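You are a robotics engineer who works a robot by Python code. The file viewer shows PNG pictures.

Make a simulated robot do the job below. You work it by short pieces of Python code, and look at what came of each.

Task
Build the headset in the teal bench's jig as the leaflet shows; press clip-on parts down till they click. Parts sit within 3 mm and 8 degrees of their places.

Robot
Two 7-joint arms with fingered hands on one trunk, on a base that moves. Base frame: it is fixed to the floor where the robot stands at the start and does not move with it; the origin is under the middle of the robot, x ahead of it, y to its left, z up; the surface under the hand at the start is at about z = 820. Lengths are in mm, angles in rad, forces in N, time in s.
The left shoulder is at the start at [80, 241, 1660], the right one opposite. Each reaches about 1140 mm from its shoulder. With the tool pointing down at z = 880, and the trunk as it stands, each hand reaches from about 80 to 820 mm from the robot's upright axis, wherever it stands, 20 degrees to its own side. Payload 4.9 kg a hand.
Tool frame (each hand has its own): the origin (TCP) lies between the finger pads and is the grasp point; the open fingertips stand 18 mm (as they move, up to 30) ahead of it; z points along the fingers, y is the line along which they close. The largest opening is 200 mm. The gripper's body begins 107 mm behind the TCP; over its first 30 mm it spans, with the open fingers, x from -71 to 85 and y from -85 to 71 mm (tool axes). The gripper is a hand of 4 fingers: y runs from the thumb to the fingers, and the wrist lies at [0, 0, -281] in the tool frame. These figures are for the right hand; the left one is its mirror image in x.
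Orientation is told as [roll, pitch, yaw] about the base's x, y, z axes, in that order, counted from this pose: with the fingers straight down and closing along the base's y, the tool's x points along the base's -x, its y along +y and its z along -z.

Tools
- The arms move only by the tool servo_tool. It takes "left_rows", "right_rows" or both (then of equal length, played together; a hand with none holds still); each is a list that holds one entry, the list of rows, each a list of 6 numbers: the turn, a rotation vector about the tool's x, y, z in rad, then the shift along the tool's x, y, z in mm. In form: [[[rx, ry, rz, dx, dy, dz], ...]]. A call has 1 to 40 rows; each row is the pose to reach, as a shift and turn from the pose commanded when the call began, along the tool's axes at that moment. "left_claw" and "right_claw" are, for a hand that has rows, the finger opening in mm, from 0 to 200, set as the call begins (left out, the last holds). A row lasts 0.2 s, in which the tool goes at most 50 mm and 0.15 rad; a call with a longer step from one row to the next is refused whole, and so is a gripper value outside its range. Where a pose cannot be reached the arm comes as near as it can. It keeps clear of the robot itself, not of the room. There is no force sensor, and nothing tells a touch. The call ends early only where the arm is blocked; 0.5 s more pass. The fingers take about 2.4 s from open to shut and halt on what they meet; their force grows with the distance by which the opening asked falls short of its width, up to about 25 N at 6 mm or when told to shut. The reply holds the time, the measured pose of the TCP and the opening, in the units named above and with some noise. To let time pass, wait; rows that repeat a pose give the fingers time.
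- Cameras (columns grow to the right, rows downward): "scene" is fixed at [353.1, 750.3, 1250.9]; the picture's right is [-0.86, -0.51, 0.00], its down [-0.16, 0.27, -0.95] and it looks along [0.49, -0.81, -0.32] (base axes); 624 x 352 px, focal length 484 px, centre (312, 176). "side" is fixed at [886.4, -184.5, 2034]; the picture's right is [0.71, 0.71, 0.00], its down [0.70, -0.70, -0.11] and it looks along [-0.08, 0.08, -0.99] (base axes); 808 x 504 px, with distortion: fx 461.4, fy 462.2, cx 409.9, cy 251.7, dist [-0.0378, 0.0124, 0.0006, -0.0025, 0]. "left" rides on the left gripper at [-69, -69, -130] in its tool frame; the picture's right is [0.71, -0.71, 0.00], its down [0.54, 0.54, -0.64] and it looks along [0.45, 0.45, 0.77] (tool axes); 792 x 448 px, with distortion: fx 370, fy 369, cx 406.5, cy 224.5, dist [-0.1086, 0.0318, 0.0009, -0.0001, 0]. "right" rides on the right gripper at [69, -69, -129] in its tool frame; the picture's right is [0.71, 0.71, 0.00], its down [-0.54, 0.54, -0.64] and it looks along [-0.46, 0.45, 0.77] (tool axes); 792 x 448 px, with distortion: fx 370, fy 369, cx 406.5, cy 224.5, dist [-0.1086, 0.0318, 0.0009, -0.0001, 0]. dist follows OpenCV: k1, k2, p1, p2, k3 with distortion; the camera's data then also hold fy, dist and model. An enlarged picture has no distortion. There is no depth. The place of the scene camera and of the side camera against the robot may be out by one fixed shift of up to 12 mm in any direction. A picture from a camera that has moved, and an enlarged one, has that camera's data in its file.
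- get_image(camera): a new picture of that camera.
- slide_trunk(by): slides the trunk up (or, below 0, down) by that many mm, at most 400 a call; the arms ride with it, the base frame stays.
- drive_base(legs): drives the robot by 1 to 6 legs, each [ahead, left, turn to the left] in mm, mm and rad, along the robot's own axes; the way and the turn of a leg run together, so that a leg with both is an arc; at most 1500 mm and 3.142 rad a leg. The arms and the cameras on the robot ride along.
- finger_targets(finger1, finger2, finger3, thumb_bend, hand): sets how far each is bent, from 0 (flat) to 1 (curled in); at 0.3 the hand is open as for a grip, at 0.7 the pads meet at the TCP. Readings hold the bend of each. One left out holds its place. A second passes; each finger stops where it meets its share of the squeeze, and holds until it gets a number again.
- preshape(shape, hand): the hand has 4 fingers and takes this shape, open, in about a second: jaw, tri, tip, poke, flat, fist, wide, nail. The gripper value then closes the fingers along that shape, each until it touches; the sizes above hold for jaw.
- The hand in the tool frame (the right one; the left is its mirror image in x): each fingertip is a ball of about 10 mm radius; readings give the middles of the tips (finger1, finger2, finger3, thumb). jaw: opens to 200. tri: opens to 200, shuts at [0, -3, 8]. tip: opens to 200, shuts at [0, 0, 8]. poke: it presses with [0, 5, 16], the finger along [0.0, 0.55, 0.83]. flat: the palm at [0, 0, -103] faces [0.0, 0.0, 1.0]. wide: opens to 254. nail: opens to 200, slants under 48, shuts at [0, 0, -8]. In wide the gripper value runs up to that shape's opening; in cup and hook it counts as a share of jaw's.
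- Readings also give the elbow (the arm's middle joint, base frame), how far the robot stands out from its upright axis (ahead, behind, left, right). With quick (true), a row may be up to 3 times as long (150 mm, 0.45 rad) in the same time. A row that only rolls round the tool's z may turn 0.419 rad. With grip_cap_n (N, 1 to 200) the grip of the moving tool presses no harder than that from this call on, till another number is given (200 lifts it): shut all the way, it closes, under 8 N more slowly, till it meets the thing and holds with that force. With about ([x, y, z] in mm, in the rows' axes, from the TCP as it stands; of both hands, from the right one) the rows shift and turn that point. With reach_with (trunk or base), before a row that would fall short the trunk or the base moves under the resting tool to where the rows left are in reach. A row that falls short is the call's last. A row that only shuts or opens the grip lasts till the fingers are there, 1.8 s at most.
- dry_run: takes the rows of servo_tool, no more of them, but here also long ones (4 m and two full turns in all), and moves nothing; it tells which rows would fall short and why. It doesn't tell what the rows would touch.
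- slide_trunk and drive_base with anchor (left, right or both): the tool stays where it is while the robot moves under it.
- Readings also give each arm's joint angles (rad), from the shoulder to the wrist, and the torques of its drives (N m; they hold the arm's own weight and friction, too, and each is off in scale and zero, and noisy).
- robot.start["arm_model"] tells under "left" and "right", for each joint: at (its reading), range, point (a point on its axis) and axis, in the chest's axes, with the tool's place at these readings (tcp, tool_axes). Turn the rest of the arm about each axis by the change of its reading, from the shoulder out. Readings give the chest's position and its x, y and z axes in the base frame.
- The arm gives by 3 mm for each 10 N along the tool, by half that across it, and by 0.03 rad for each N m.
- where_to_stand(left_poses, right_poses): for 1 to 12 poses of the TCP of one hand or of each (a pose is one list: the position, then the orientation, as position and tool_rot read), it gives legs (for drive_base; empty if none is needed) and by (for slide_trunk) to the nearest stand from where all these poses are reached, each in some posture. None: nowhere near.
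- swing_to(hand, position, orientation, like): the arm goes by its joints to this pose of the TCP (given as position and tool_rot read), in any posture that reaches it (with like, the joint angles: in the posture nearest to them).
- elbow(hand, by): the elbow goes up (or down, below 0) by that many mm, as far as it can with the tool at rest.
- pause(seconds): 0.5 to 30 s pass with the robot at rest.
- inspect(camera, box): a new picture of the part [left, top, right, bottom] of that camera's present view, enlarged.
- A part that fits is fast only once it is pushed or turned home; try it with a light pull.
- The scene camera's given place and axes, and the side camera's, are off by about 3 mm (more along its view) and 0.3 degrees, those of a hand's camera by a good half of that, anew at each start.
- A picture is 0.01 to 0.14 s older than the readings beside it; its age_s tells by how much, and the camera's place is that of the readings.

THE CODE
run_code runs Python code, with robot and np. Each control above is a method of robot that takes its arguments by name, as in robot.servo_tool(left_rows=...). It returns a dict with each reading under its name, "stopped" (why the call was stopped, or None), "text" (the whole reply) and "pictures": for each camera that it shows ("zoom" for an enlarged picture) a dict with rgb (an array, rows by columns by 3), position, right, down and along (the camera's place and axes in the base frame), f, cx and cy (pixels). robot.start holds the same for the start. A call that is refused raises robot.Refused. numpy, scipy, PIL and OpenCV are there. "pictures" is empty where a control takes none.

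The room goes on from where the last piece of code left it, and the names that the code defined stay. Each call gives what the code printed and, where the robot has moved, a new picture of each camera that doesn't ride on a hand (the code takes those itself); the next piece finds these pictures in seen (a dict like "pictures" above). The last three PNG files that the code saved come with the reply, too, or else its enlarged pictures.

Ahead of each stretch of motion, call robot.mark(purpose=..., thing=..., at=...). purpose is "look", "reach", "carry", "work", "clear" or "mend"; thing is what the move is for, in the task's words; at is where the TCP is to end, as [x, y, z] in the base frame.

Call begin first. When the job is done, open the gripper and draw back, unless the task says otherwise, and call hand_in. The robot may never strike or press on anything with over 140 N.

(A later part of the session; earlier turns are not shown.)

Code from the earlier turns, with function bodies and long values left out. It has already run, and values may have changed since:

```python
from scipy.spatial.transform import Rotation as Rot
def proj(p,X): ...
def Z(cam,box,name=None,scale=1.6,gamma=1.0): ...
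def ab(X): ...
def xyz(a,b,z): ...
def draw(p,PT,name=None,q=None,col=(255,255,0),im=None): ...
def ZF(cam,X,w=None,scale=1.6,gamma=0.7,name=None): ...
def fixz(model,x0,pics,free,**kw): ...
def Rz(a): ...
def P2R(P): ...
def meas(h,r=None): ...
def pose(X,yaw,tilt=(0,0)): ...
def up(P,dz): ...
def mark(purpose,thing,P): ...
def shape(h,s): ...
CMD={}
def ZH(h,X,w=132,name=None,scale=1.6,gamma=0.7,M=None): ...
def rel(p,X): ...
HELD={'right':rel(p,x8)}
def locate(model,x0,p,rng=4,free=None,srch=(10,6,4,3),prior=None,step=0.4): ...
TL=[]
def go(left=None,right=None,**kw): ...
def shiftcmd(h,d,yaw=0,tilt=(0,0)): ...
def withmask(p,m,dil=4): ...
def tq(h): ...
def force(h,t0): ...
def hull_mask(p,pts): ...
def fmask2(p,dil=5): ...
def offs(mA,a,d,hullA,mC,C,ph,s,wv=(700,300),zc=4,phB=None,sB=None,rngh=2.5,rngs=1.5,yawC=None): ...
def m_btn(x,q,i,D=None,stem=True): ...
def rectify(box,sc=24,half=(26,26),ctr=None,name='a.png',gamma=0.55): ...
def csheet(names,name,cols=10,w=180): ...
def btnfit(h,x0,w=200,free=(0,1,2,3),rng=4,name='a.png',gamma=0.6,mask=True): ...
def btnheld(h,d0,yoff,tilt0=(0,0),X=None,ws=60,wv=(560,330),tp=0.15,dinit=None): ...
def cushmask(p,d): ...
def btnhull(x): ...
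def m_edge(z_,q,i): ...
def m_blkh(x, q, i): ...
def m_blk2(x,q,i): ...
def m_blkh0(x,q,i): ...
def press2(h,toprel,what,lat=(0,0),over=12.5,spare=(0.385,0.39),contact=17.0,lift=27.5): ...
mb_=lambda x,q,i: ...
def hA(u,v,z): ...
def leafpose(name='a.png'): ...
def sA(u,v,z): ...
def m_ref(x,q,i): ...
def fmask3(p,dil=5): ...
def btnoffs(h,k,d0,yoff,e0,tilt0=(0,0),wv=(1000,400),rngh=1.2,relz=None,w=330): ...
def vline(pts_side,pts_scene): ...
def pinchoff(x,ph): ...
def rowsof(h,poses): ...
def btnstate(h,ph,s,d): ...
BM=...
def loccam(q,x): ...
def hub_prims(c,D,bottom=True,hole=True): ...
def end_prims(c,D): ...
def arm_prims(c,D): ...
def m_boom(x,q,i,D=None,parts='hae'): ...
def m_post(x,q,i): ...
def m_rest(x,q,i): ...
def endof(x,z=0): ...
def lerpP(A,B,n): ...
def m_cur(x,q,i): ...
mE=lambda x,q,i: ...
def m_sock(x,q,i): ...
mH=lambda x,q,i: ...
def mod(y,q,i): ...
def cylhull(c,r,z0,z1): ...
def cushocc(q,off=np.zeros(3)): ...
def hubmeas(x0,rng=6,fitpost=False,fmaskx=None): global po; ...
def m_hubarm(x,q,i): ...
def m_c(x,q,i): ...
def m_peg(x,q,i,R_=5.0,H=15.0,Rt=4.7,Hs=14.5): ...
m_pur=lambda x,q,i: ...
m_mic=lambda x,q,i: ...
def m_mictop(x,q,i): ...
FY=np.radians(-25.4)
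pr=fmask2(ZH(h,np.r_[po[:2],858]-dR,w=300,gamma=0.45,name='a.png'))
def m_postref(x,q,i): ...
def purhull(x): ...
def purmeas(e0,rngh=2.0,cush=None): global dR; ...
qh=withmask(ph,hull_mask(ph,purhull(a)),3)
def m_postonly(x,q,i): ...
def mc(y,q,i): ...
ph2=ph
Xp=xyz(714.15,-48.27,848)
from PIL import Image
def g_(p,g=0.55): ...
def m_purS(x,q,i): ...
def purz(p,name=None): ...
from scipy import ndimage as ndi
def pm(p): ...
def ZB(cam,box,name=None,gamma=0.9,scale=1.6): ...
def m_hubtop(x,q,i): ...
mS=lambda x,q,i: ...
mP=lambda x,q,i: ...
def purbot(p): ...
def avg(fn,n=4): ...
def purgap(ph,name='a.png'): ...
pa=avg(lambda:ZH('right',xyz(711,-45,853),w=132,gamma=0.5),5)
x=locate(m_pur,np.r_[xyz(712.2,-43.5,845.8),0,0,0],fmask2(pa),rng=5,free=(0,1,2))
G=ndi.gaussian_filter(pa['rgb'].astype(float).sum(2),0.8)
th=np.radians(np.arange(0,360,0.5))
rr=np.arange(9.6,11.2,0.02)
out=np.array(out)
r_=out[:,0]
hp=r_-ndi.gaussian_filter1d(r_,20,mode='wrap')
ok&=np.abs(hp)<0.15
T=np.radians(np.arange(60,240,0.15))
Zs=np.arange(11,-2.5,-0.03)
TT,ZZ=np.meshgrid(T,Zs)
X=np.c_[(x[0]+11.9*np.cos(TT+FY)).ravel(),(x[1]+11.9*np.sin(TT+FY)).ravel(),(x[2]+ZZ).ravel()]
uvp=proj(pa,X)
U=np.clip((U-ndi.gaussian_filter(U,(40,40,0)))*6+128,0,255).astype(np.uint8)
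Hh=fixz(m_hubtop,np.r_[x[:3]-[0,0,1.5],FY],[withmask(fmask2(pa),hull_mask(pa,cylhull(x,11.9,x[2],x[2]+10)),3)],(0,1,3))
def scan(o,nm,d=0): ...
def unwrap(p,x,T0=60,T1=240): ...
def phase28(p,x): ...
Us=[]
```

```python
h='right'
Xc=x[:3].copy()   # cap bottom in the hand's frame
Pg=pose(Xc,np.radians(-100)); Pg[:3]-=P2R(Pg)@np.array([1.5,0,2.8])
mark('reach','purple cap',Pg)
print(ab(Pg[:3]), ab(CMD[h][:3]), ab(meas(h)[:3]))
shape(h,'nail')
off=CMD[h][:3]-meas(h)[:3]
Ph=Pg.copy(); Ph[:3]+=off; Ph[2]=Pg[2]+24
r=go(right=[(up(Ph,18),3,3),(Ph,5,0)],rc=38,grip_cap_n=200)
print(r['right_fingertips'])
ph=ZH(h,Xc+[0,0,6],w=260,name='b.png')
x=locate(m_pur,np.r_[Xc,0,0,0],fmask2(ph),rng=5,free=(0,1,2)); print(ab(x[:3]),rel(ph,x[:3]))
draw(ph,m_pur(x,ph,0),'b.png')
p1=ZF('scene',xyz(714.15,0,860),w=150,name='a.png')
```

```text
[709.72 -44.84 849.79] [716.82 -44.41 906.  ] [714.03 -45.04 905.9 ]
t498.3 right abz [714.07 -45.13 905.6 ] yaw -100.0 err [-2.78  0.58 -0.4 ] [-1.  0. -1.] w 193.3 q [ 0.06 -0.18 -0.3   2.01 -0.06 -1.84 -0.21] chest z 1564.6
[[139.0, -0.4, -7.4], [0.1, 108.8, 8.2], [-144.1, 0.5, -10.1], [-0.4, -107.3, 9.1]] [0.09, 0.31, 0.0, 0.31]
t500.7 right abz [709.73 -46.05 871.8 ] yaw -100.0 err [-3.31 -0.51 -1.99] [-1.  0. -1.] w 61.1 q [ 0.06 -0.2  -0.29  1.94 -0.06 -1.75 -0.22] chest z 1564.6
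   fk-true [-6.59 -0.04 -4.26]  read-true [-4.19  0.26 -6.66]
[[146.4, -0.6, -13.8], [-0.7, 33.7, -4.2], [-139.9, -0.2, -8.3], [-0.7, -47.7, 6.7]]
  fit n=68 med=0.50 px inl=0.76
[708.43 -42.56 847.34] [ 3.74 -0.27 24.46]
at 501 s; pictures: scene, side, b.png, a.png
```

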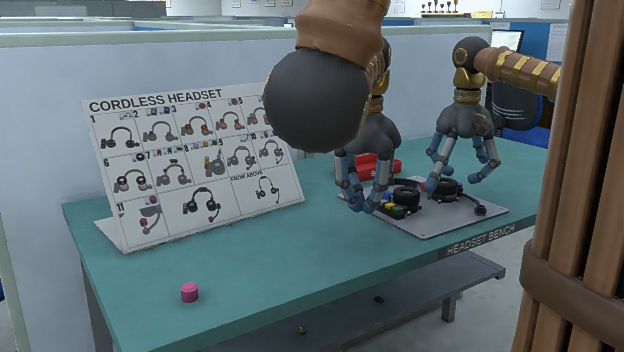

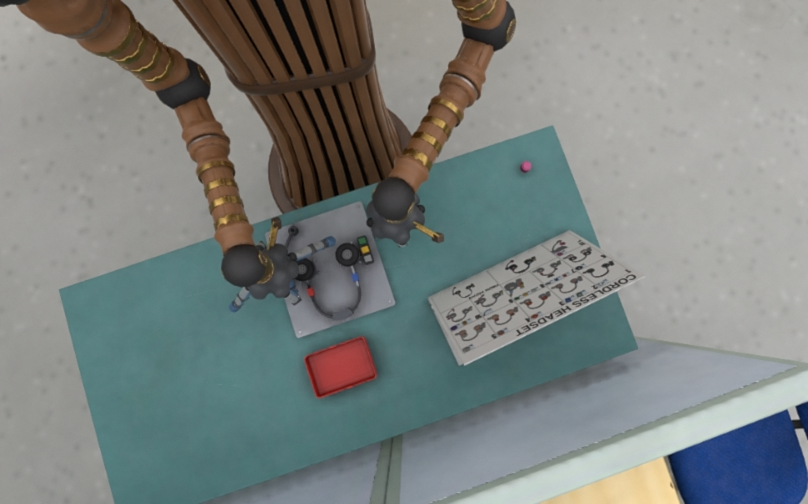

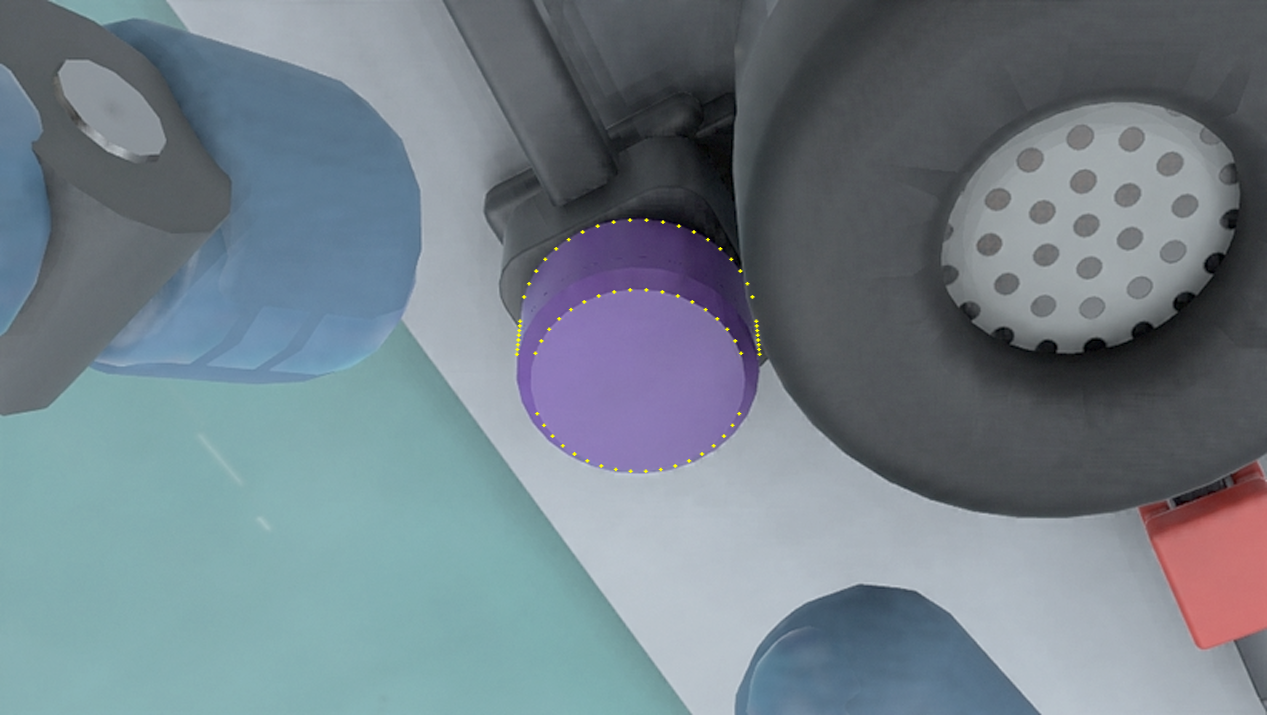

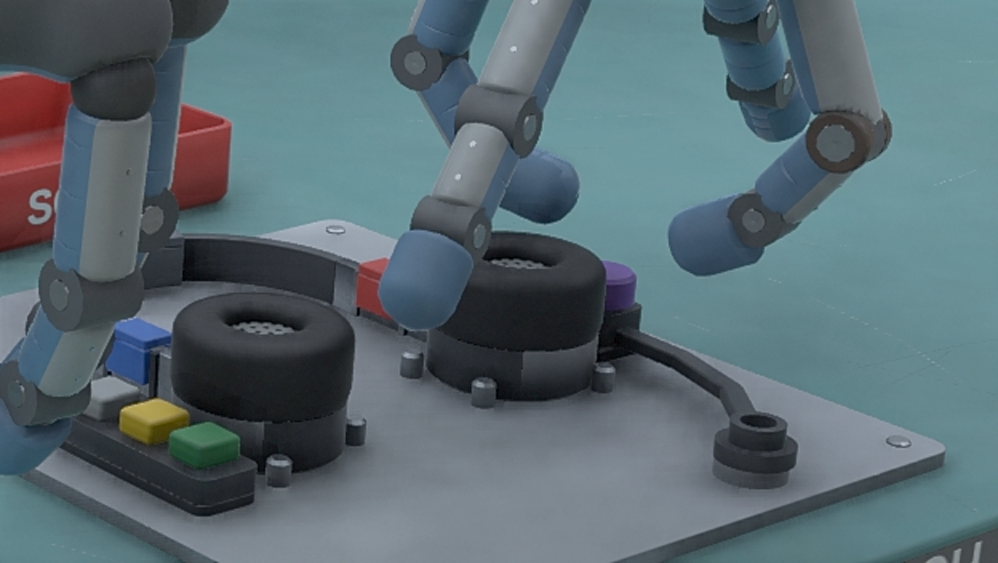

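```python
h='right'
Rm=P2R(meas(h))
P=shiftcmd(h,Rm@np.array([1.3,0.3,21.5]))
r=go(right=[(P,5,0)])
print(r['right_fingertips'])
ph=ZH(h,Xc+[0,0,6],w=260,name='b.png')
x=locate(m_pur,np.r_[x[:3],0,0,0],fmask2(ph),rng=4,free=(0,1,2)); print(ab(x[:3]),rel(ph,x[:3]))
draw(ph,m_pur(x,ph,0),'b.png')
p1=ZF('scene',xyz(700,-48,850),w=70,name='a.png')
```

```text
t502.8 right abz [711.76 -42.03 851.1 ] yaw -100.0 err [-0.22  0.98 -1.19] [-1.  2. -1.] w 38.6 q [ 0.05 -0.2  -0.3   1.89 -0.06 -1.7  -0.21] chest z 1564.6
   fk-true [-5.98  2.76 -4.55]  read-true [-2.09  2.97 -5.86]
[[143.4, -0.1, -11.5], [-0.1, 28.7, -8.0], [-141.9, -0.4, -9.7], [-0.2, -28.7, -7.1]]
  fit n=65 med=0.52 px inl=0.85
[709.7  -42.47 847.67] [ 0.16 -2.09  3.44]
at 503 s; pictures: scene, side, b.png, a.png
```

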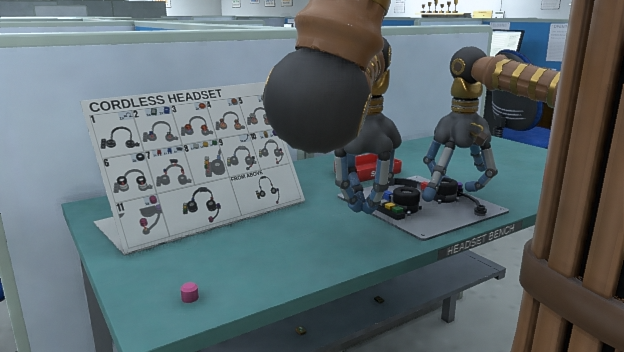

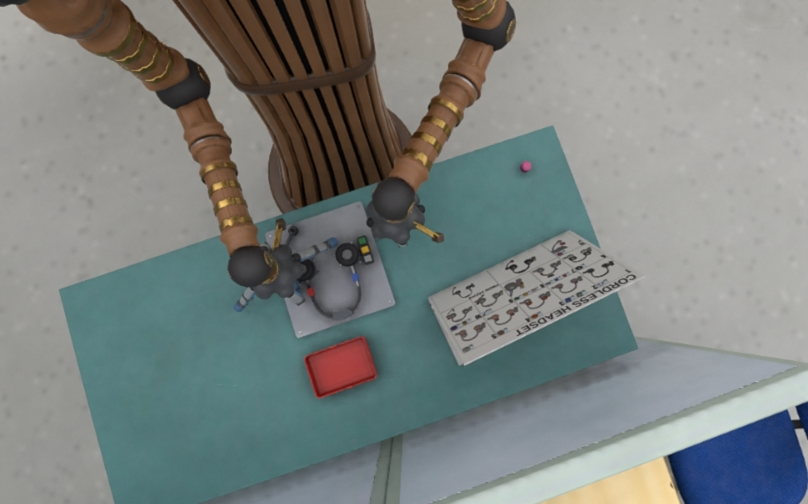

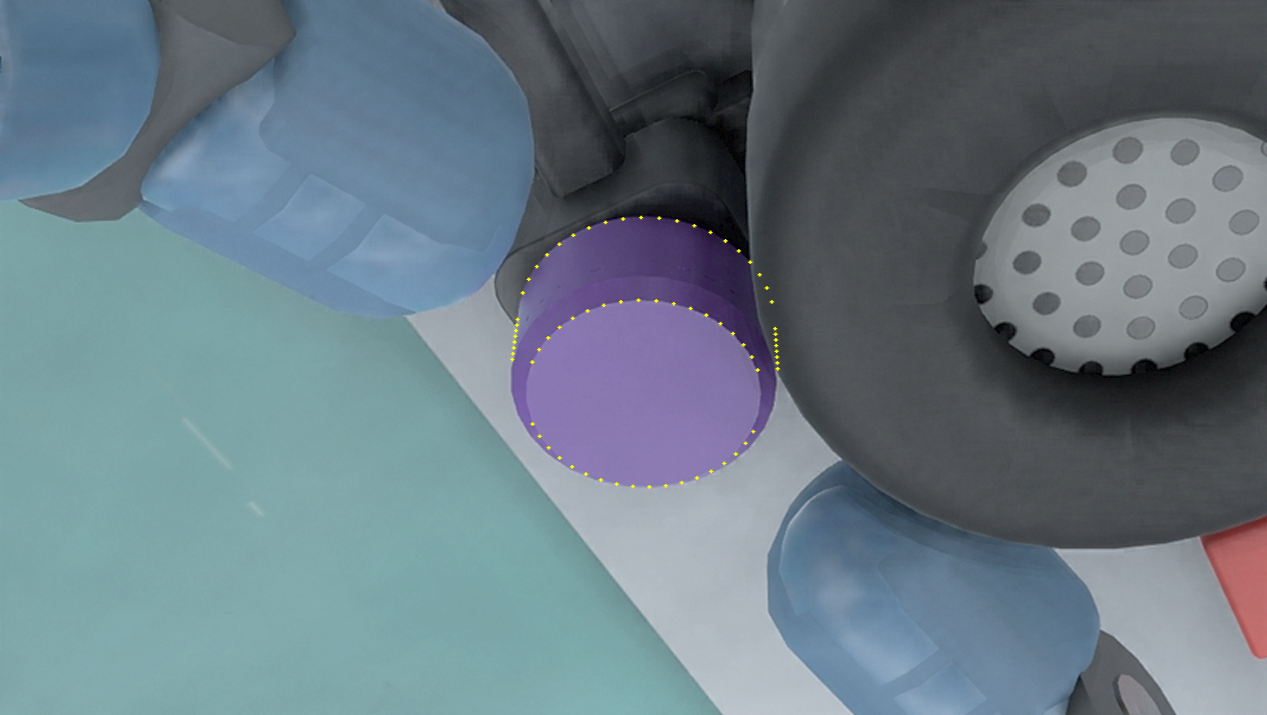

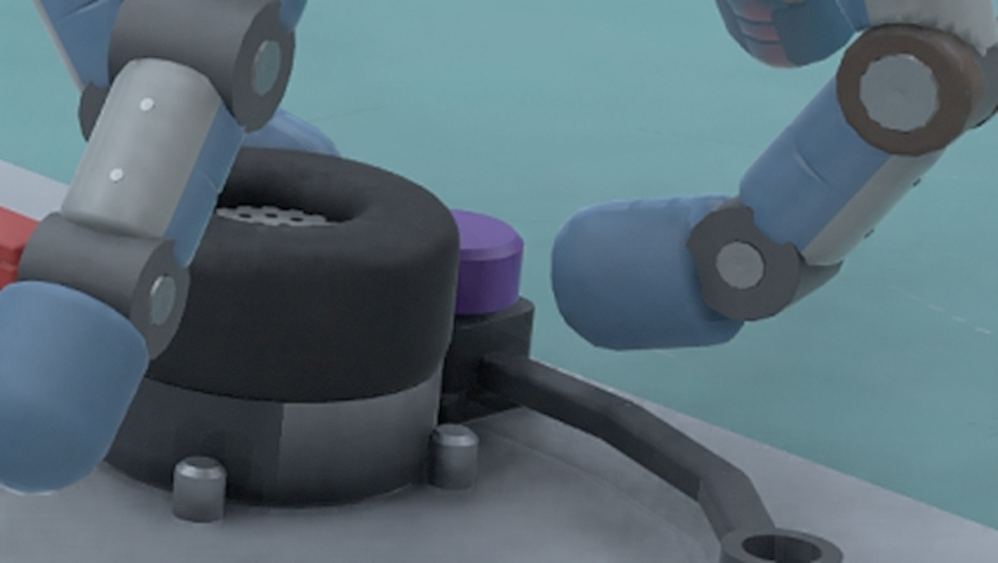

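```python
h='right'
Rm=P2R(meas(h))
P=shiftcmd(h,Rm@np.array([-1.5,-1.5,0.3]))
mark('work','purple cap',P)
r=go(right=[(P,2,0)],rc=0,grip_cap_n=5,hold=6)
print(r['right_fingertips'])
E_=ZF('scene',Xp,w=52,gamma=0.55); t0=tq(h)
r=go(right=[(up(CMD[h],4),2,0)],hold=1)
print(force(h,t0),r['right_fingertips'])
F_=ZF('scene',Xp,w=52,gamma=0.55)
def two(A,B,name='a.png'): Image.fromarray(np.hstack([g_(A),g_(B)])).resize((1800,int(1800*A['rgb'].shape[0]/A['rgb'].shape[1]/2)),Image.LANCZOS).save(name)
two(E_,F_)
ph=ZH(h,Xc+[0,0,6],w=200,name='b.png',gamma=0.55)
```

```text
t504.9 right abz [710.73 -44.   850.3 ] yaw -100.0 err [-0.29  0.9  -1.69] [-1.  0. -1.] w 19.2 q [ 0.05 -0.2  -0.29  1.9  -0.06 -1.7  -0.22] chest z 1564.6
   fk-true [-6.09  3.05 -3.74]  read-true [-2.1   2.87 -6.36]
[[124.4, 0.4, 0.8], [0.4, 19.5, -7.5], [-122.4, -0.1, 1.9], [0.3, -17.3, -9.0]]
t505.6 right abz [709.47 -44.84 855.3 ] yaw -100.0 err [-1.79  0.7  -0.69] [-1. -2. -1.] w 18.1 q [ 0.05 -0.2  -0.29  1.91 -0.06 -1.71 -0.22] chest z 1564.6
   fk-true [-6.57  3.24 -3.91]  read-true [-3.36  2.02 -5.36]
(np.float64(2.9619680830037347), array([-0.47, -1.42,  2.81])) [[121.3, 0.1, 3.4], [0.3, 19.6, -7.9], [-120.8, 0.1, 2.9], [0.1, -16.2, -7.6]]
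at 506 s; pictures: scene, side, a.png, b.png
```

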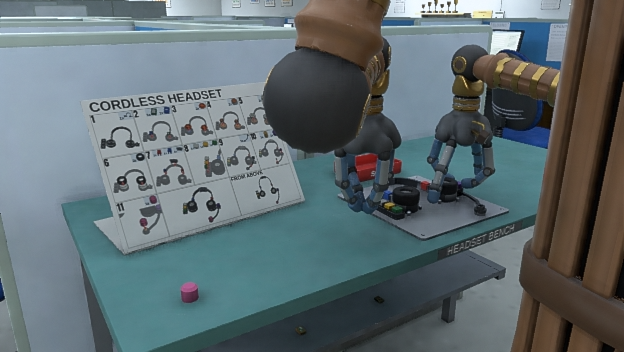

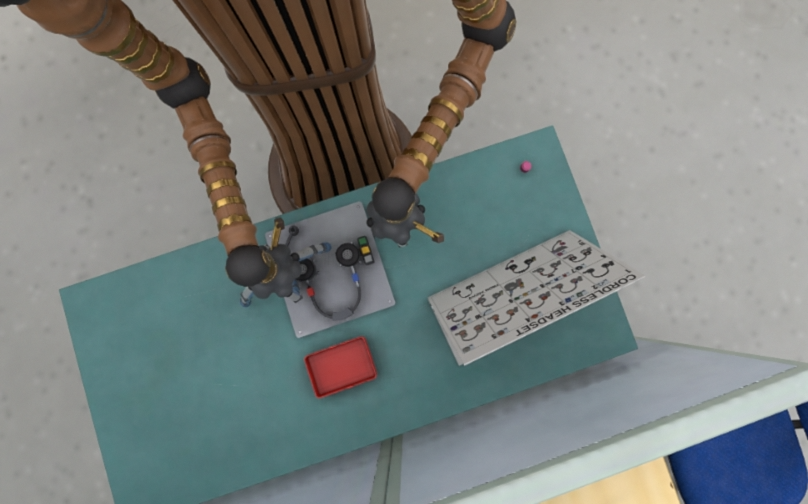

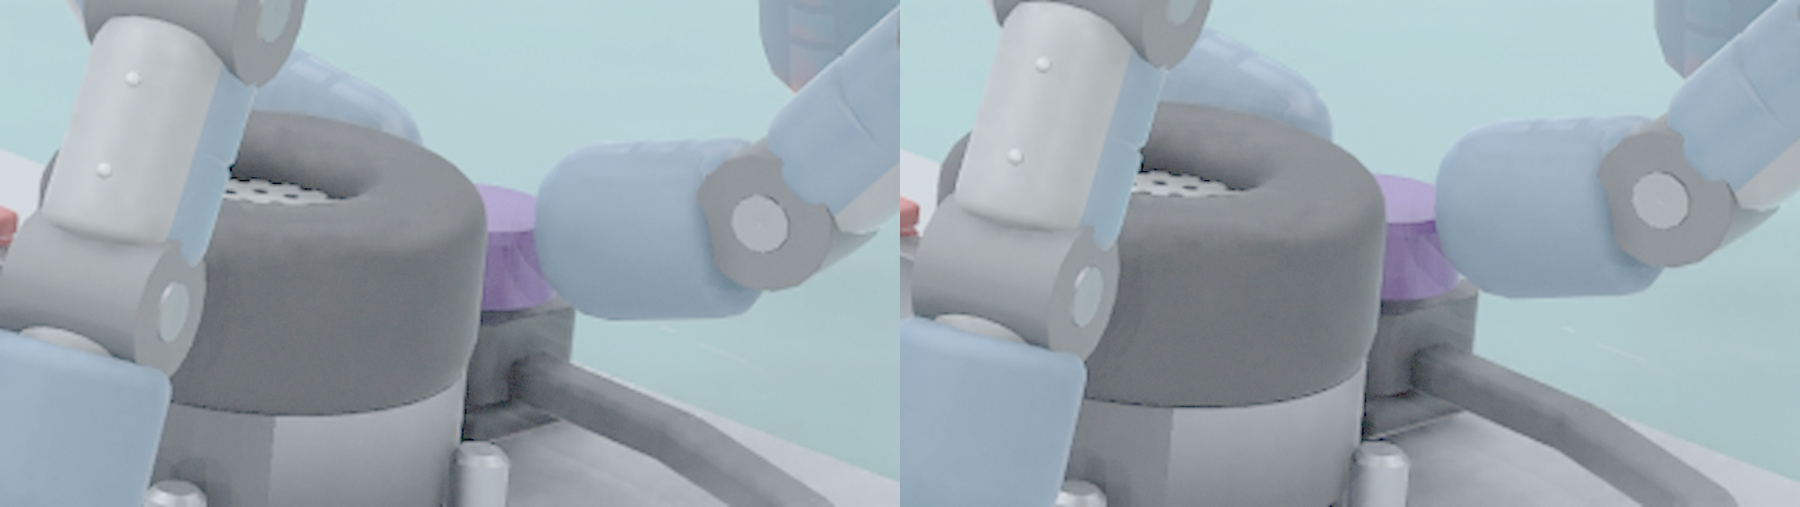

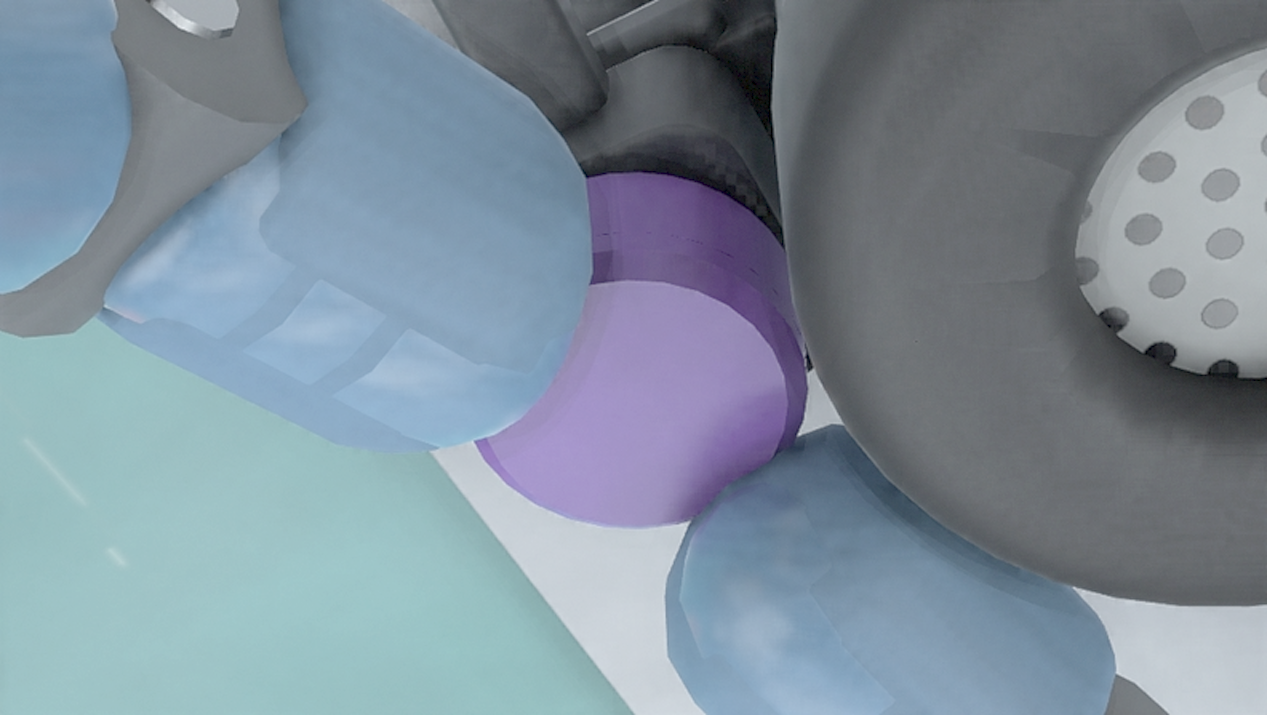

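```python
full=avg(lambda:Z('scene',[80,80,320,260],None,1.0,1.0),3)
print(full['rgb'].shape, full['f'], full['cx'], full['cy'])
Image.fromarray(np.clip(full['rgb']*1.4,0,255).astype(np.uint8)).resize((full['rgb'].shape[1]*2,full['rgb'].shape[0]*2),Image.BICUBIC).save('a.png')
LF=avg(lambda:Z('scene',[110,185,214,244],None,1.0,1.0),10)
Image.fromarray(np.clip(LF['rgb']*1.4,0,255).astype(np.uint8)).save('b.png')
print(LF['rgb'].shape, LF['f'], LF['cx'], LF['cy'], LF['along'], full['along'])
```

```text
(352, 624, 3) 945.6 531.0 187.7
(352, 624, 3) 2884.9 1206.9 -53.7 [ 0.49 -0.81 -0.32] [ 0.49 -0.81 -0.32]
at 506 s; pictures: a.png, b.png
```

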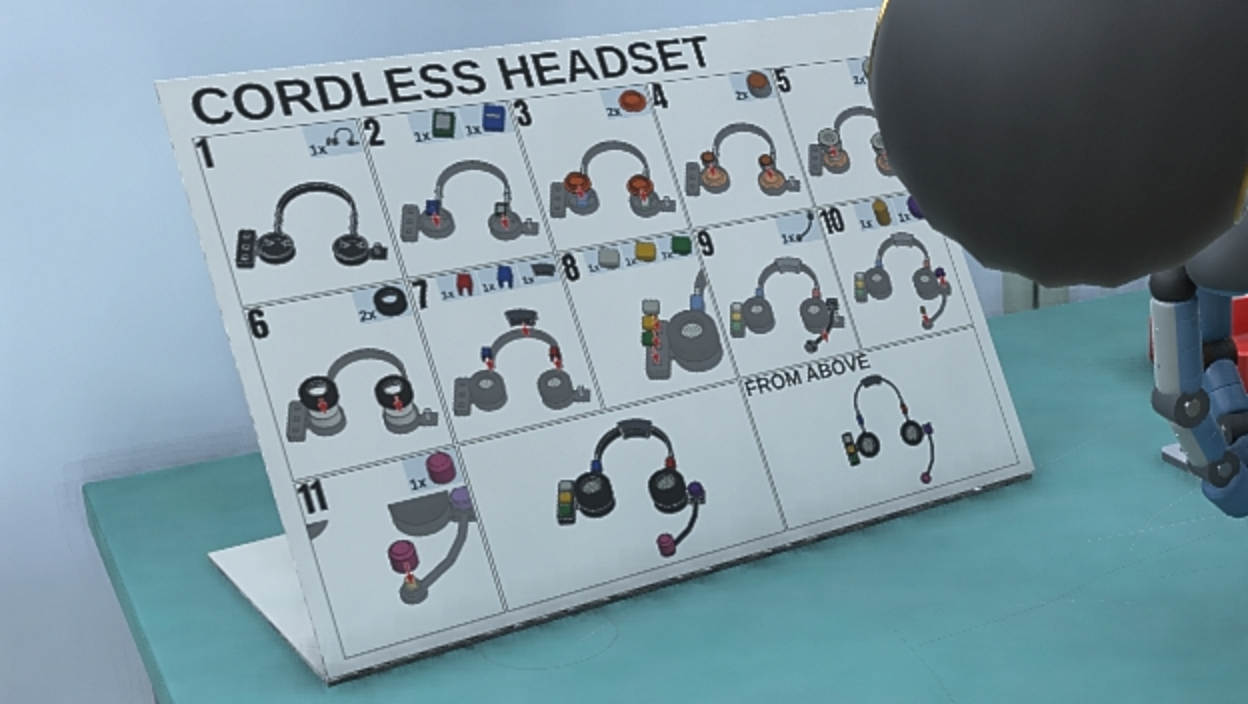

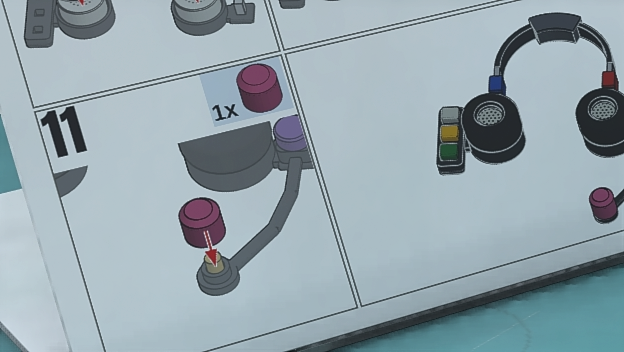

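```python
def rayof(p,u,v):
    d=np.array(p['along'])+np.array(p['right'])*(u-p['cx'])/p['f']+np.array(p['down'])*(v-p['cy'])/p['f']; return d/np.linalg.norm(d)
R2=lambda u,v: rayof(full,u/2-0.25,v/2-0.25)
TLc,BL,BR,T45=R2(193,137),R2(345,657),R2(1018,465),R2(773,69)
nt=np.cross(TLc,T45); nb=np.cross(BL,BR); ex=np.cross(nt,nb); ex/=np.linalg.norm(ex); ex*=np.sign(ex@(BR-BL))
nl=np.cross(TLc,BL); ey=np.cross(nl,ex); ey/=np.linalg.norm(ey); ey*=np.sign(ey@(BL-TLc)); nn=np.cross(ex,ey); print(ex,ey)
C0_=np.array(LF['position']); O=C0_+rayof(LF,290,135)*850
def rectif(p,O,w=60,h=60,s=0.05):
    xs,ys=np.meshgrid(np.arange(-w/2,w/2,s),np.arange(-h/2,h/2,s)); X=O+xs.ravel()[:,None]*ex+ys.ravel()[:,None]*ey; uvp=proj(p,X)
    return np.stack([ndi.map_coordinates(p['rgb'][...,c].astype(float),[uvp[:,1],uvp[:,0]],order=3).reshape(xs.shape) for c in range(3)],-1)
I=rectif(LF,O-ex*6+ey*5,36,30,0.03)
I=np.clip((I-25)*2.6,0,255).astype(np.uint8); Image.fromarray(I).save('a.png'); print(I.shape)
I2=rectif(LF,O-ex*22+ey*18,80,80,0.08); Image.fromarray(np.clip((I2-15)*2,0,255).astype(np.uint8)).save('b.png')
```

```text
[-0.35 -0.94 -0.  ] [-0.48  0.18 -0.86]
(1000, 1200, 3)
at 506 s; pictures: a.png, b.png
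```

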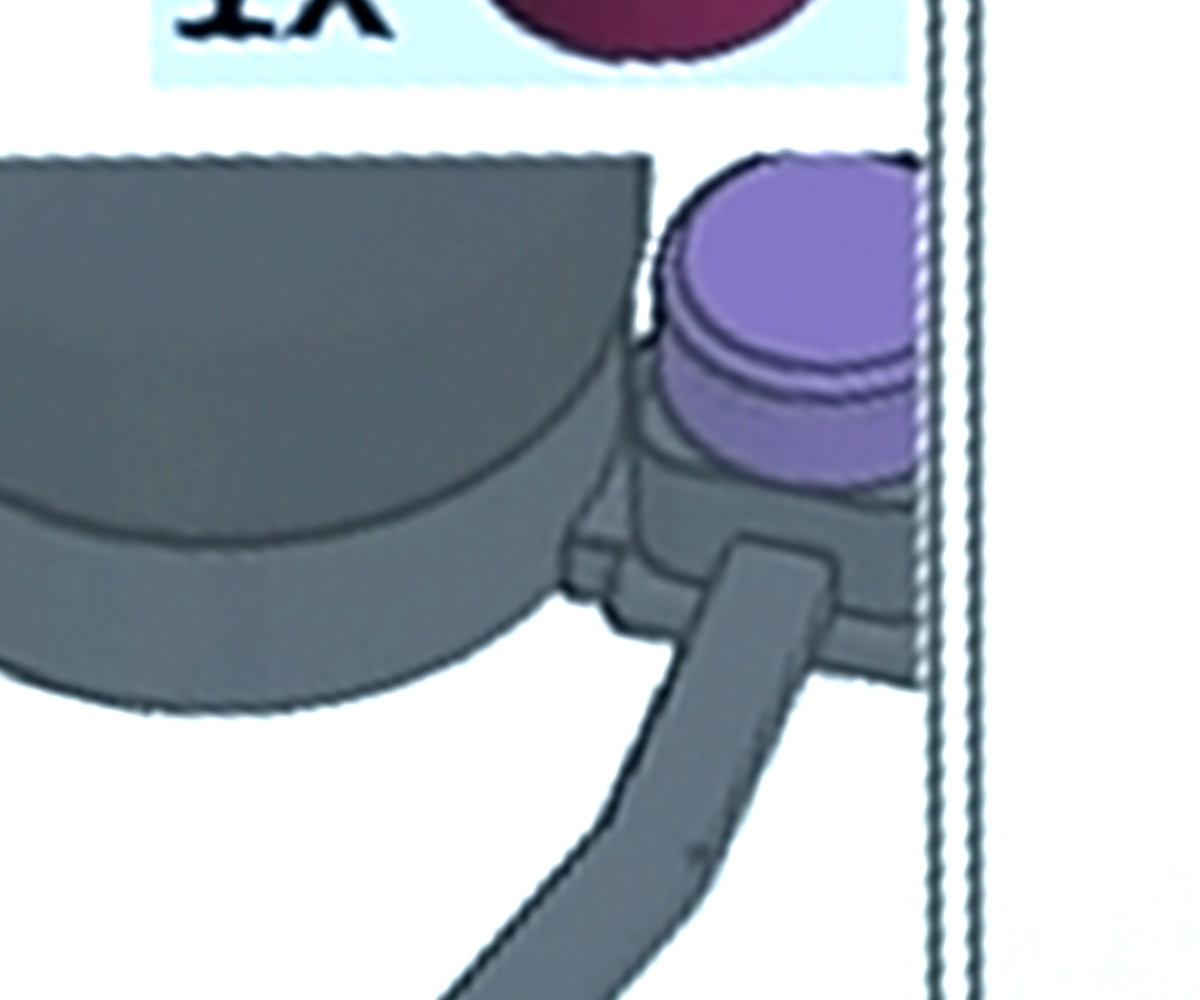

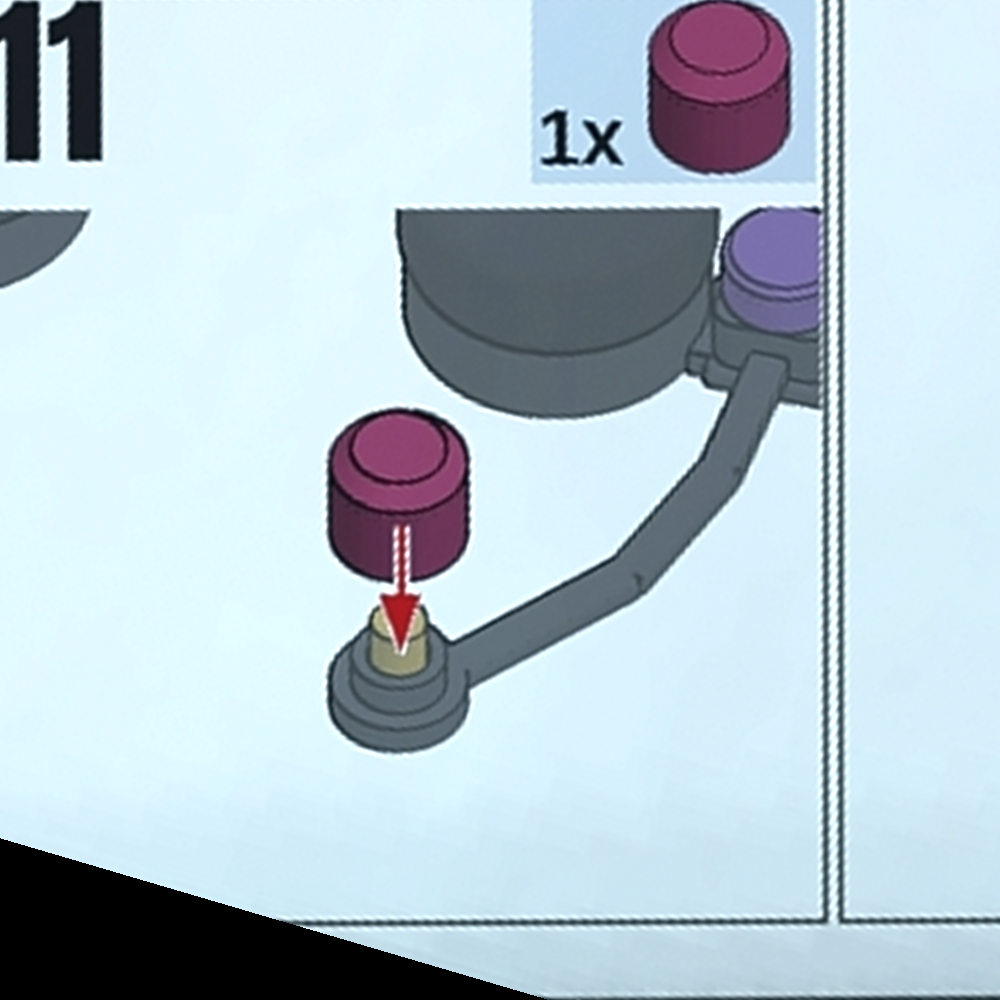

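```python
Sm=avg(lambda:ZF('scene',xyz(705,-48.27,835),w=104),12)
u,v=proj(Sm,xyz(703,-48.27,835))[0]
cr=Sm['rgb'][int(v-55):int(v+55),int(u-70):int(u+70)].astype(float); cr=np.clip((cr-8)/70,0,1)**0.8*255
Image.fromarray(cr.astype(np.uint8)).resize((1260,990),Image.BICUBIC).save('a.png')
pb=avg(lambda:ZH('right',xyz(699,-40,836),w=132),6)
cr=np.clip((pb['rgb'].astype(float)-5)/100,0,1)**0.7*255; Image.fromarray(cr.astype(np.uint8)).save('b.png')
cr=np.clip((pa['rgb'][:330,300:820].astype(float)-15)/90,0,1)**0.8*255; Image.fromarray(cr.astype(np.uint8)).resize((1300,825),Image.BICUBIC).save('c.png')
print(BM if not callable(BM) else '')
```

```text
{'hs': np.float64(23.980386760333953), 'hh': np.float64(11.388823010879966), 'hole': np.float64(10.928373029811524), 'cr': 5.5, 'aw': np.float64(7.505401892452129), 'ah': 5.0, 'k1': np.float64(38.71448981818257), 'k2x': np.float64(72.07067948749824), 'k2y': np.float64(-9.710712431509265), 'ex': np.float64(109.70156093940959), 'ey': np.float64(-41.69317826407193), 'rb': np.float64(12.940355738853153), 'hb': np.float64(5.118005065875711), 'ro': np.float64(8.93973552395061), 'ri': np.float64(5.847235589317466), 'hz': np.float64(12.079427954658126)}
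at 506 s; pictures: a.png, b.png, c.png
```

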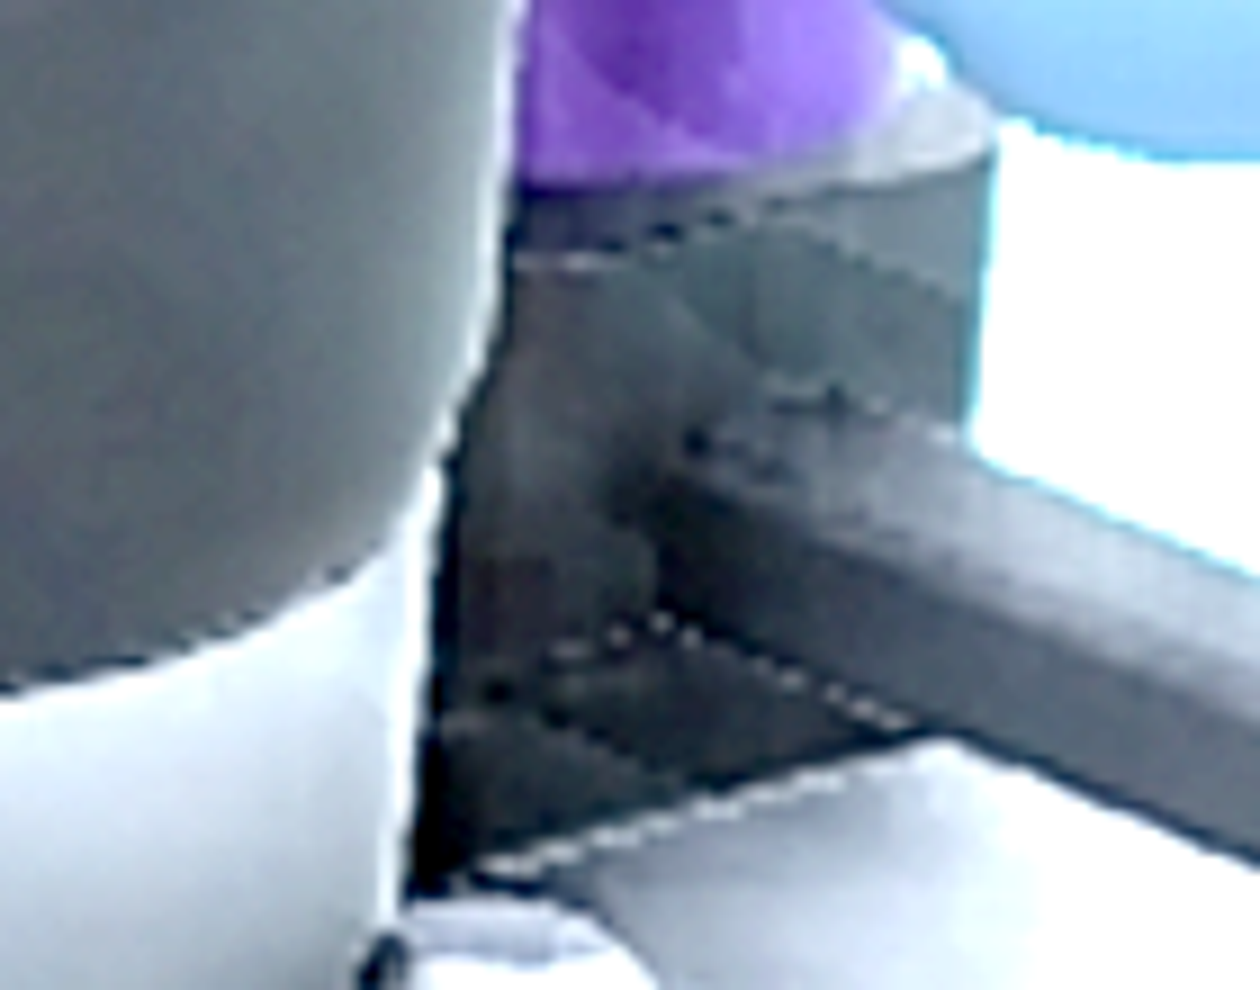

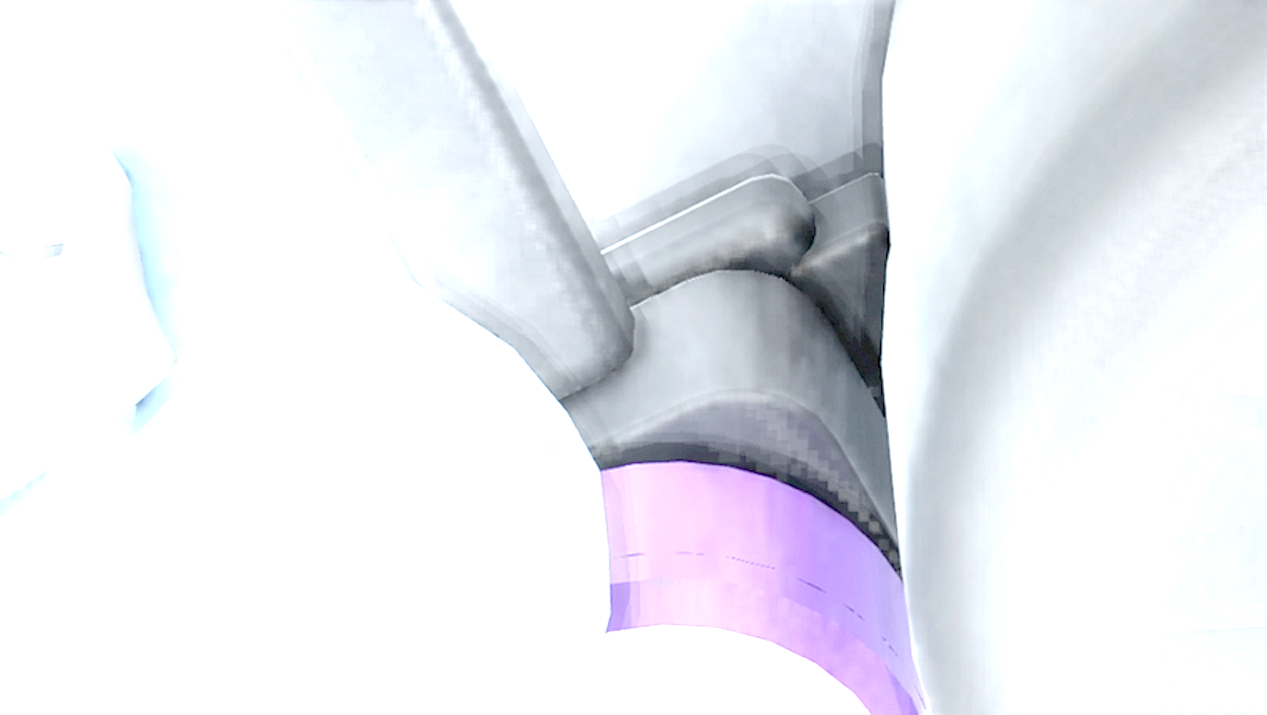

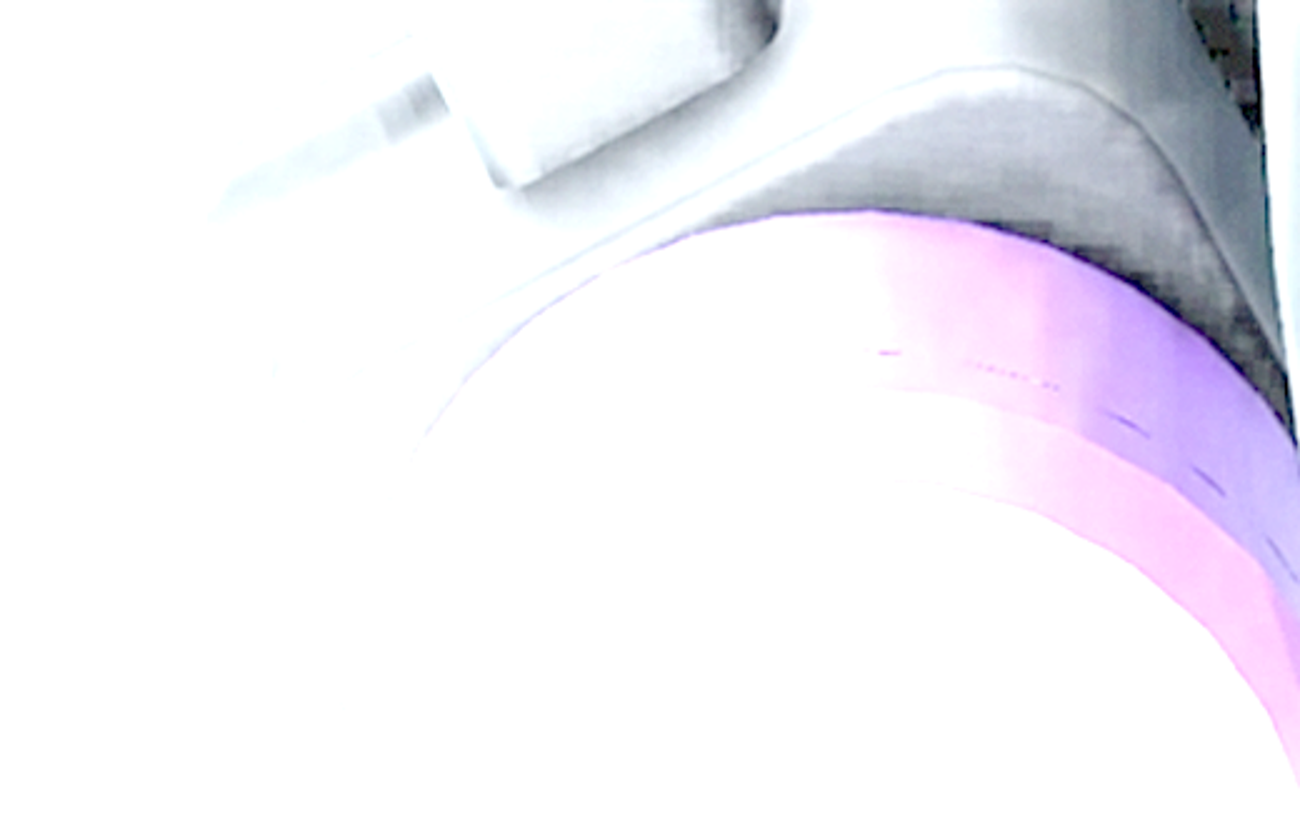

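```python
h='right'
r=go(right=[(up(CMD[h],-5),2.5,0)])
t0=tq(h)
G_=ZF('scene',Xp,w=52,gamma=0.55)
r=go(right=[(up(CMD[h],-1),0.5,0),(up(CMD[h],-9),2.5,0)],rc=0,grip_cap_n=20,hold=1)
print(force(h,t0),r['right_fingertips'])
H_=ZF('scene',Xp,w=52,gamma=0.55)
two(G_,H_)
ph=ZH(h,Xc+[0,0,6],w=200,name='b.png',gamma=0.55)
```

```text
t506.2 right abz [708.58 -44.17 853.9 ] yaw -100.0 err [-2.29  1.7   2.91] [-1. -2.  0.] w 18.2 q [ 0.05 -0.2  -0.29  1.9  -0.06 -1.71 -0.22] chest z 1564.7
   fk-true [-6.67  3.02 -0.86]  read-true [-4.25  2.7  -1.76]
t507.7 right abz [709.7  -43.95 852.4 ] yaw -100.0 err [-1.19  1.4  10.41] [-5. -3. -1.] w 22.2 q [ 0.09 -0.2  -0.33  1.89 -0.07 -1.7  -0.23] chest z 1565.1
   fk-true [-7.14  3.72  6.44]  read-true [-3.13  2.91  5.74]
(np.float64(-17.212977568753633), array([  6.06,  -1.27, -21.02])) [[135.6, -0.4, -4.8], [-0.3, 19.3, -9.4], [-136.2, 1.0, -6.8], [-0.4, -17.3, -10.0]]
at 508 s; pictures: scene, side, a.png, b.png
```

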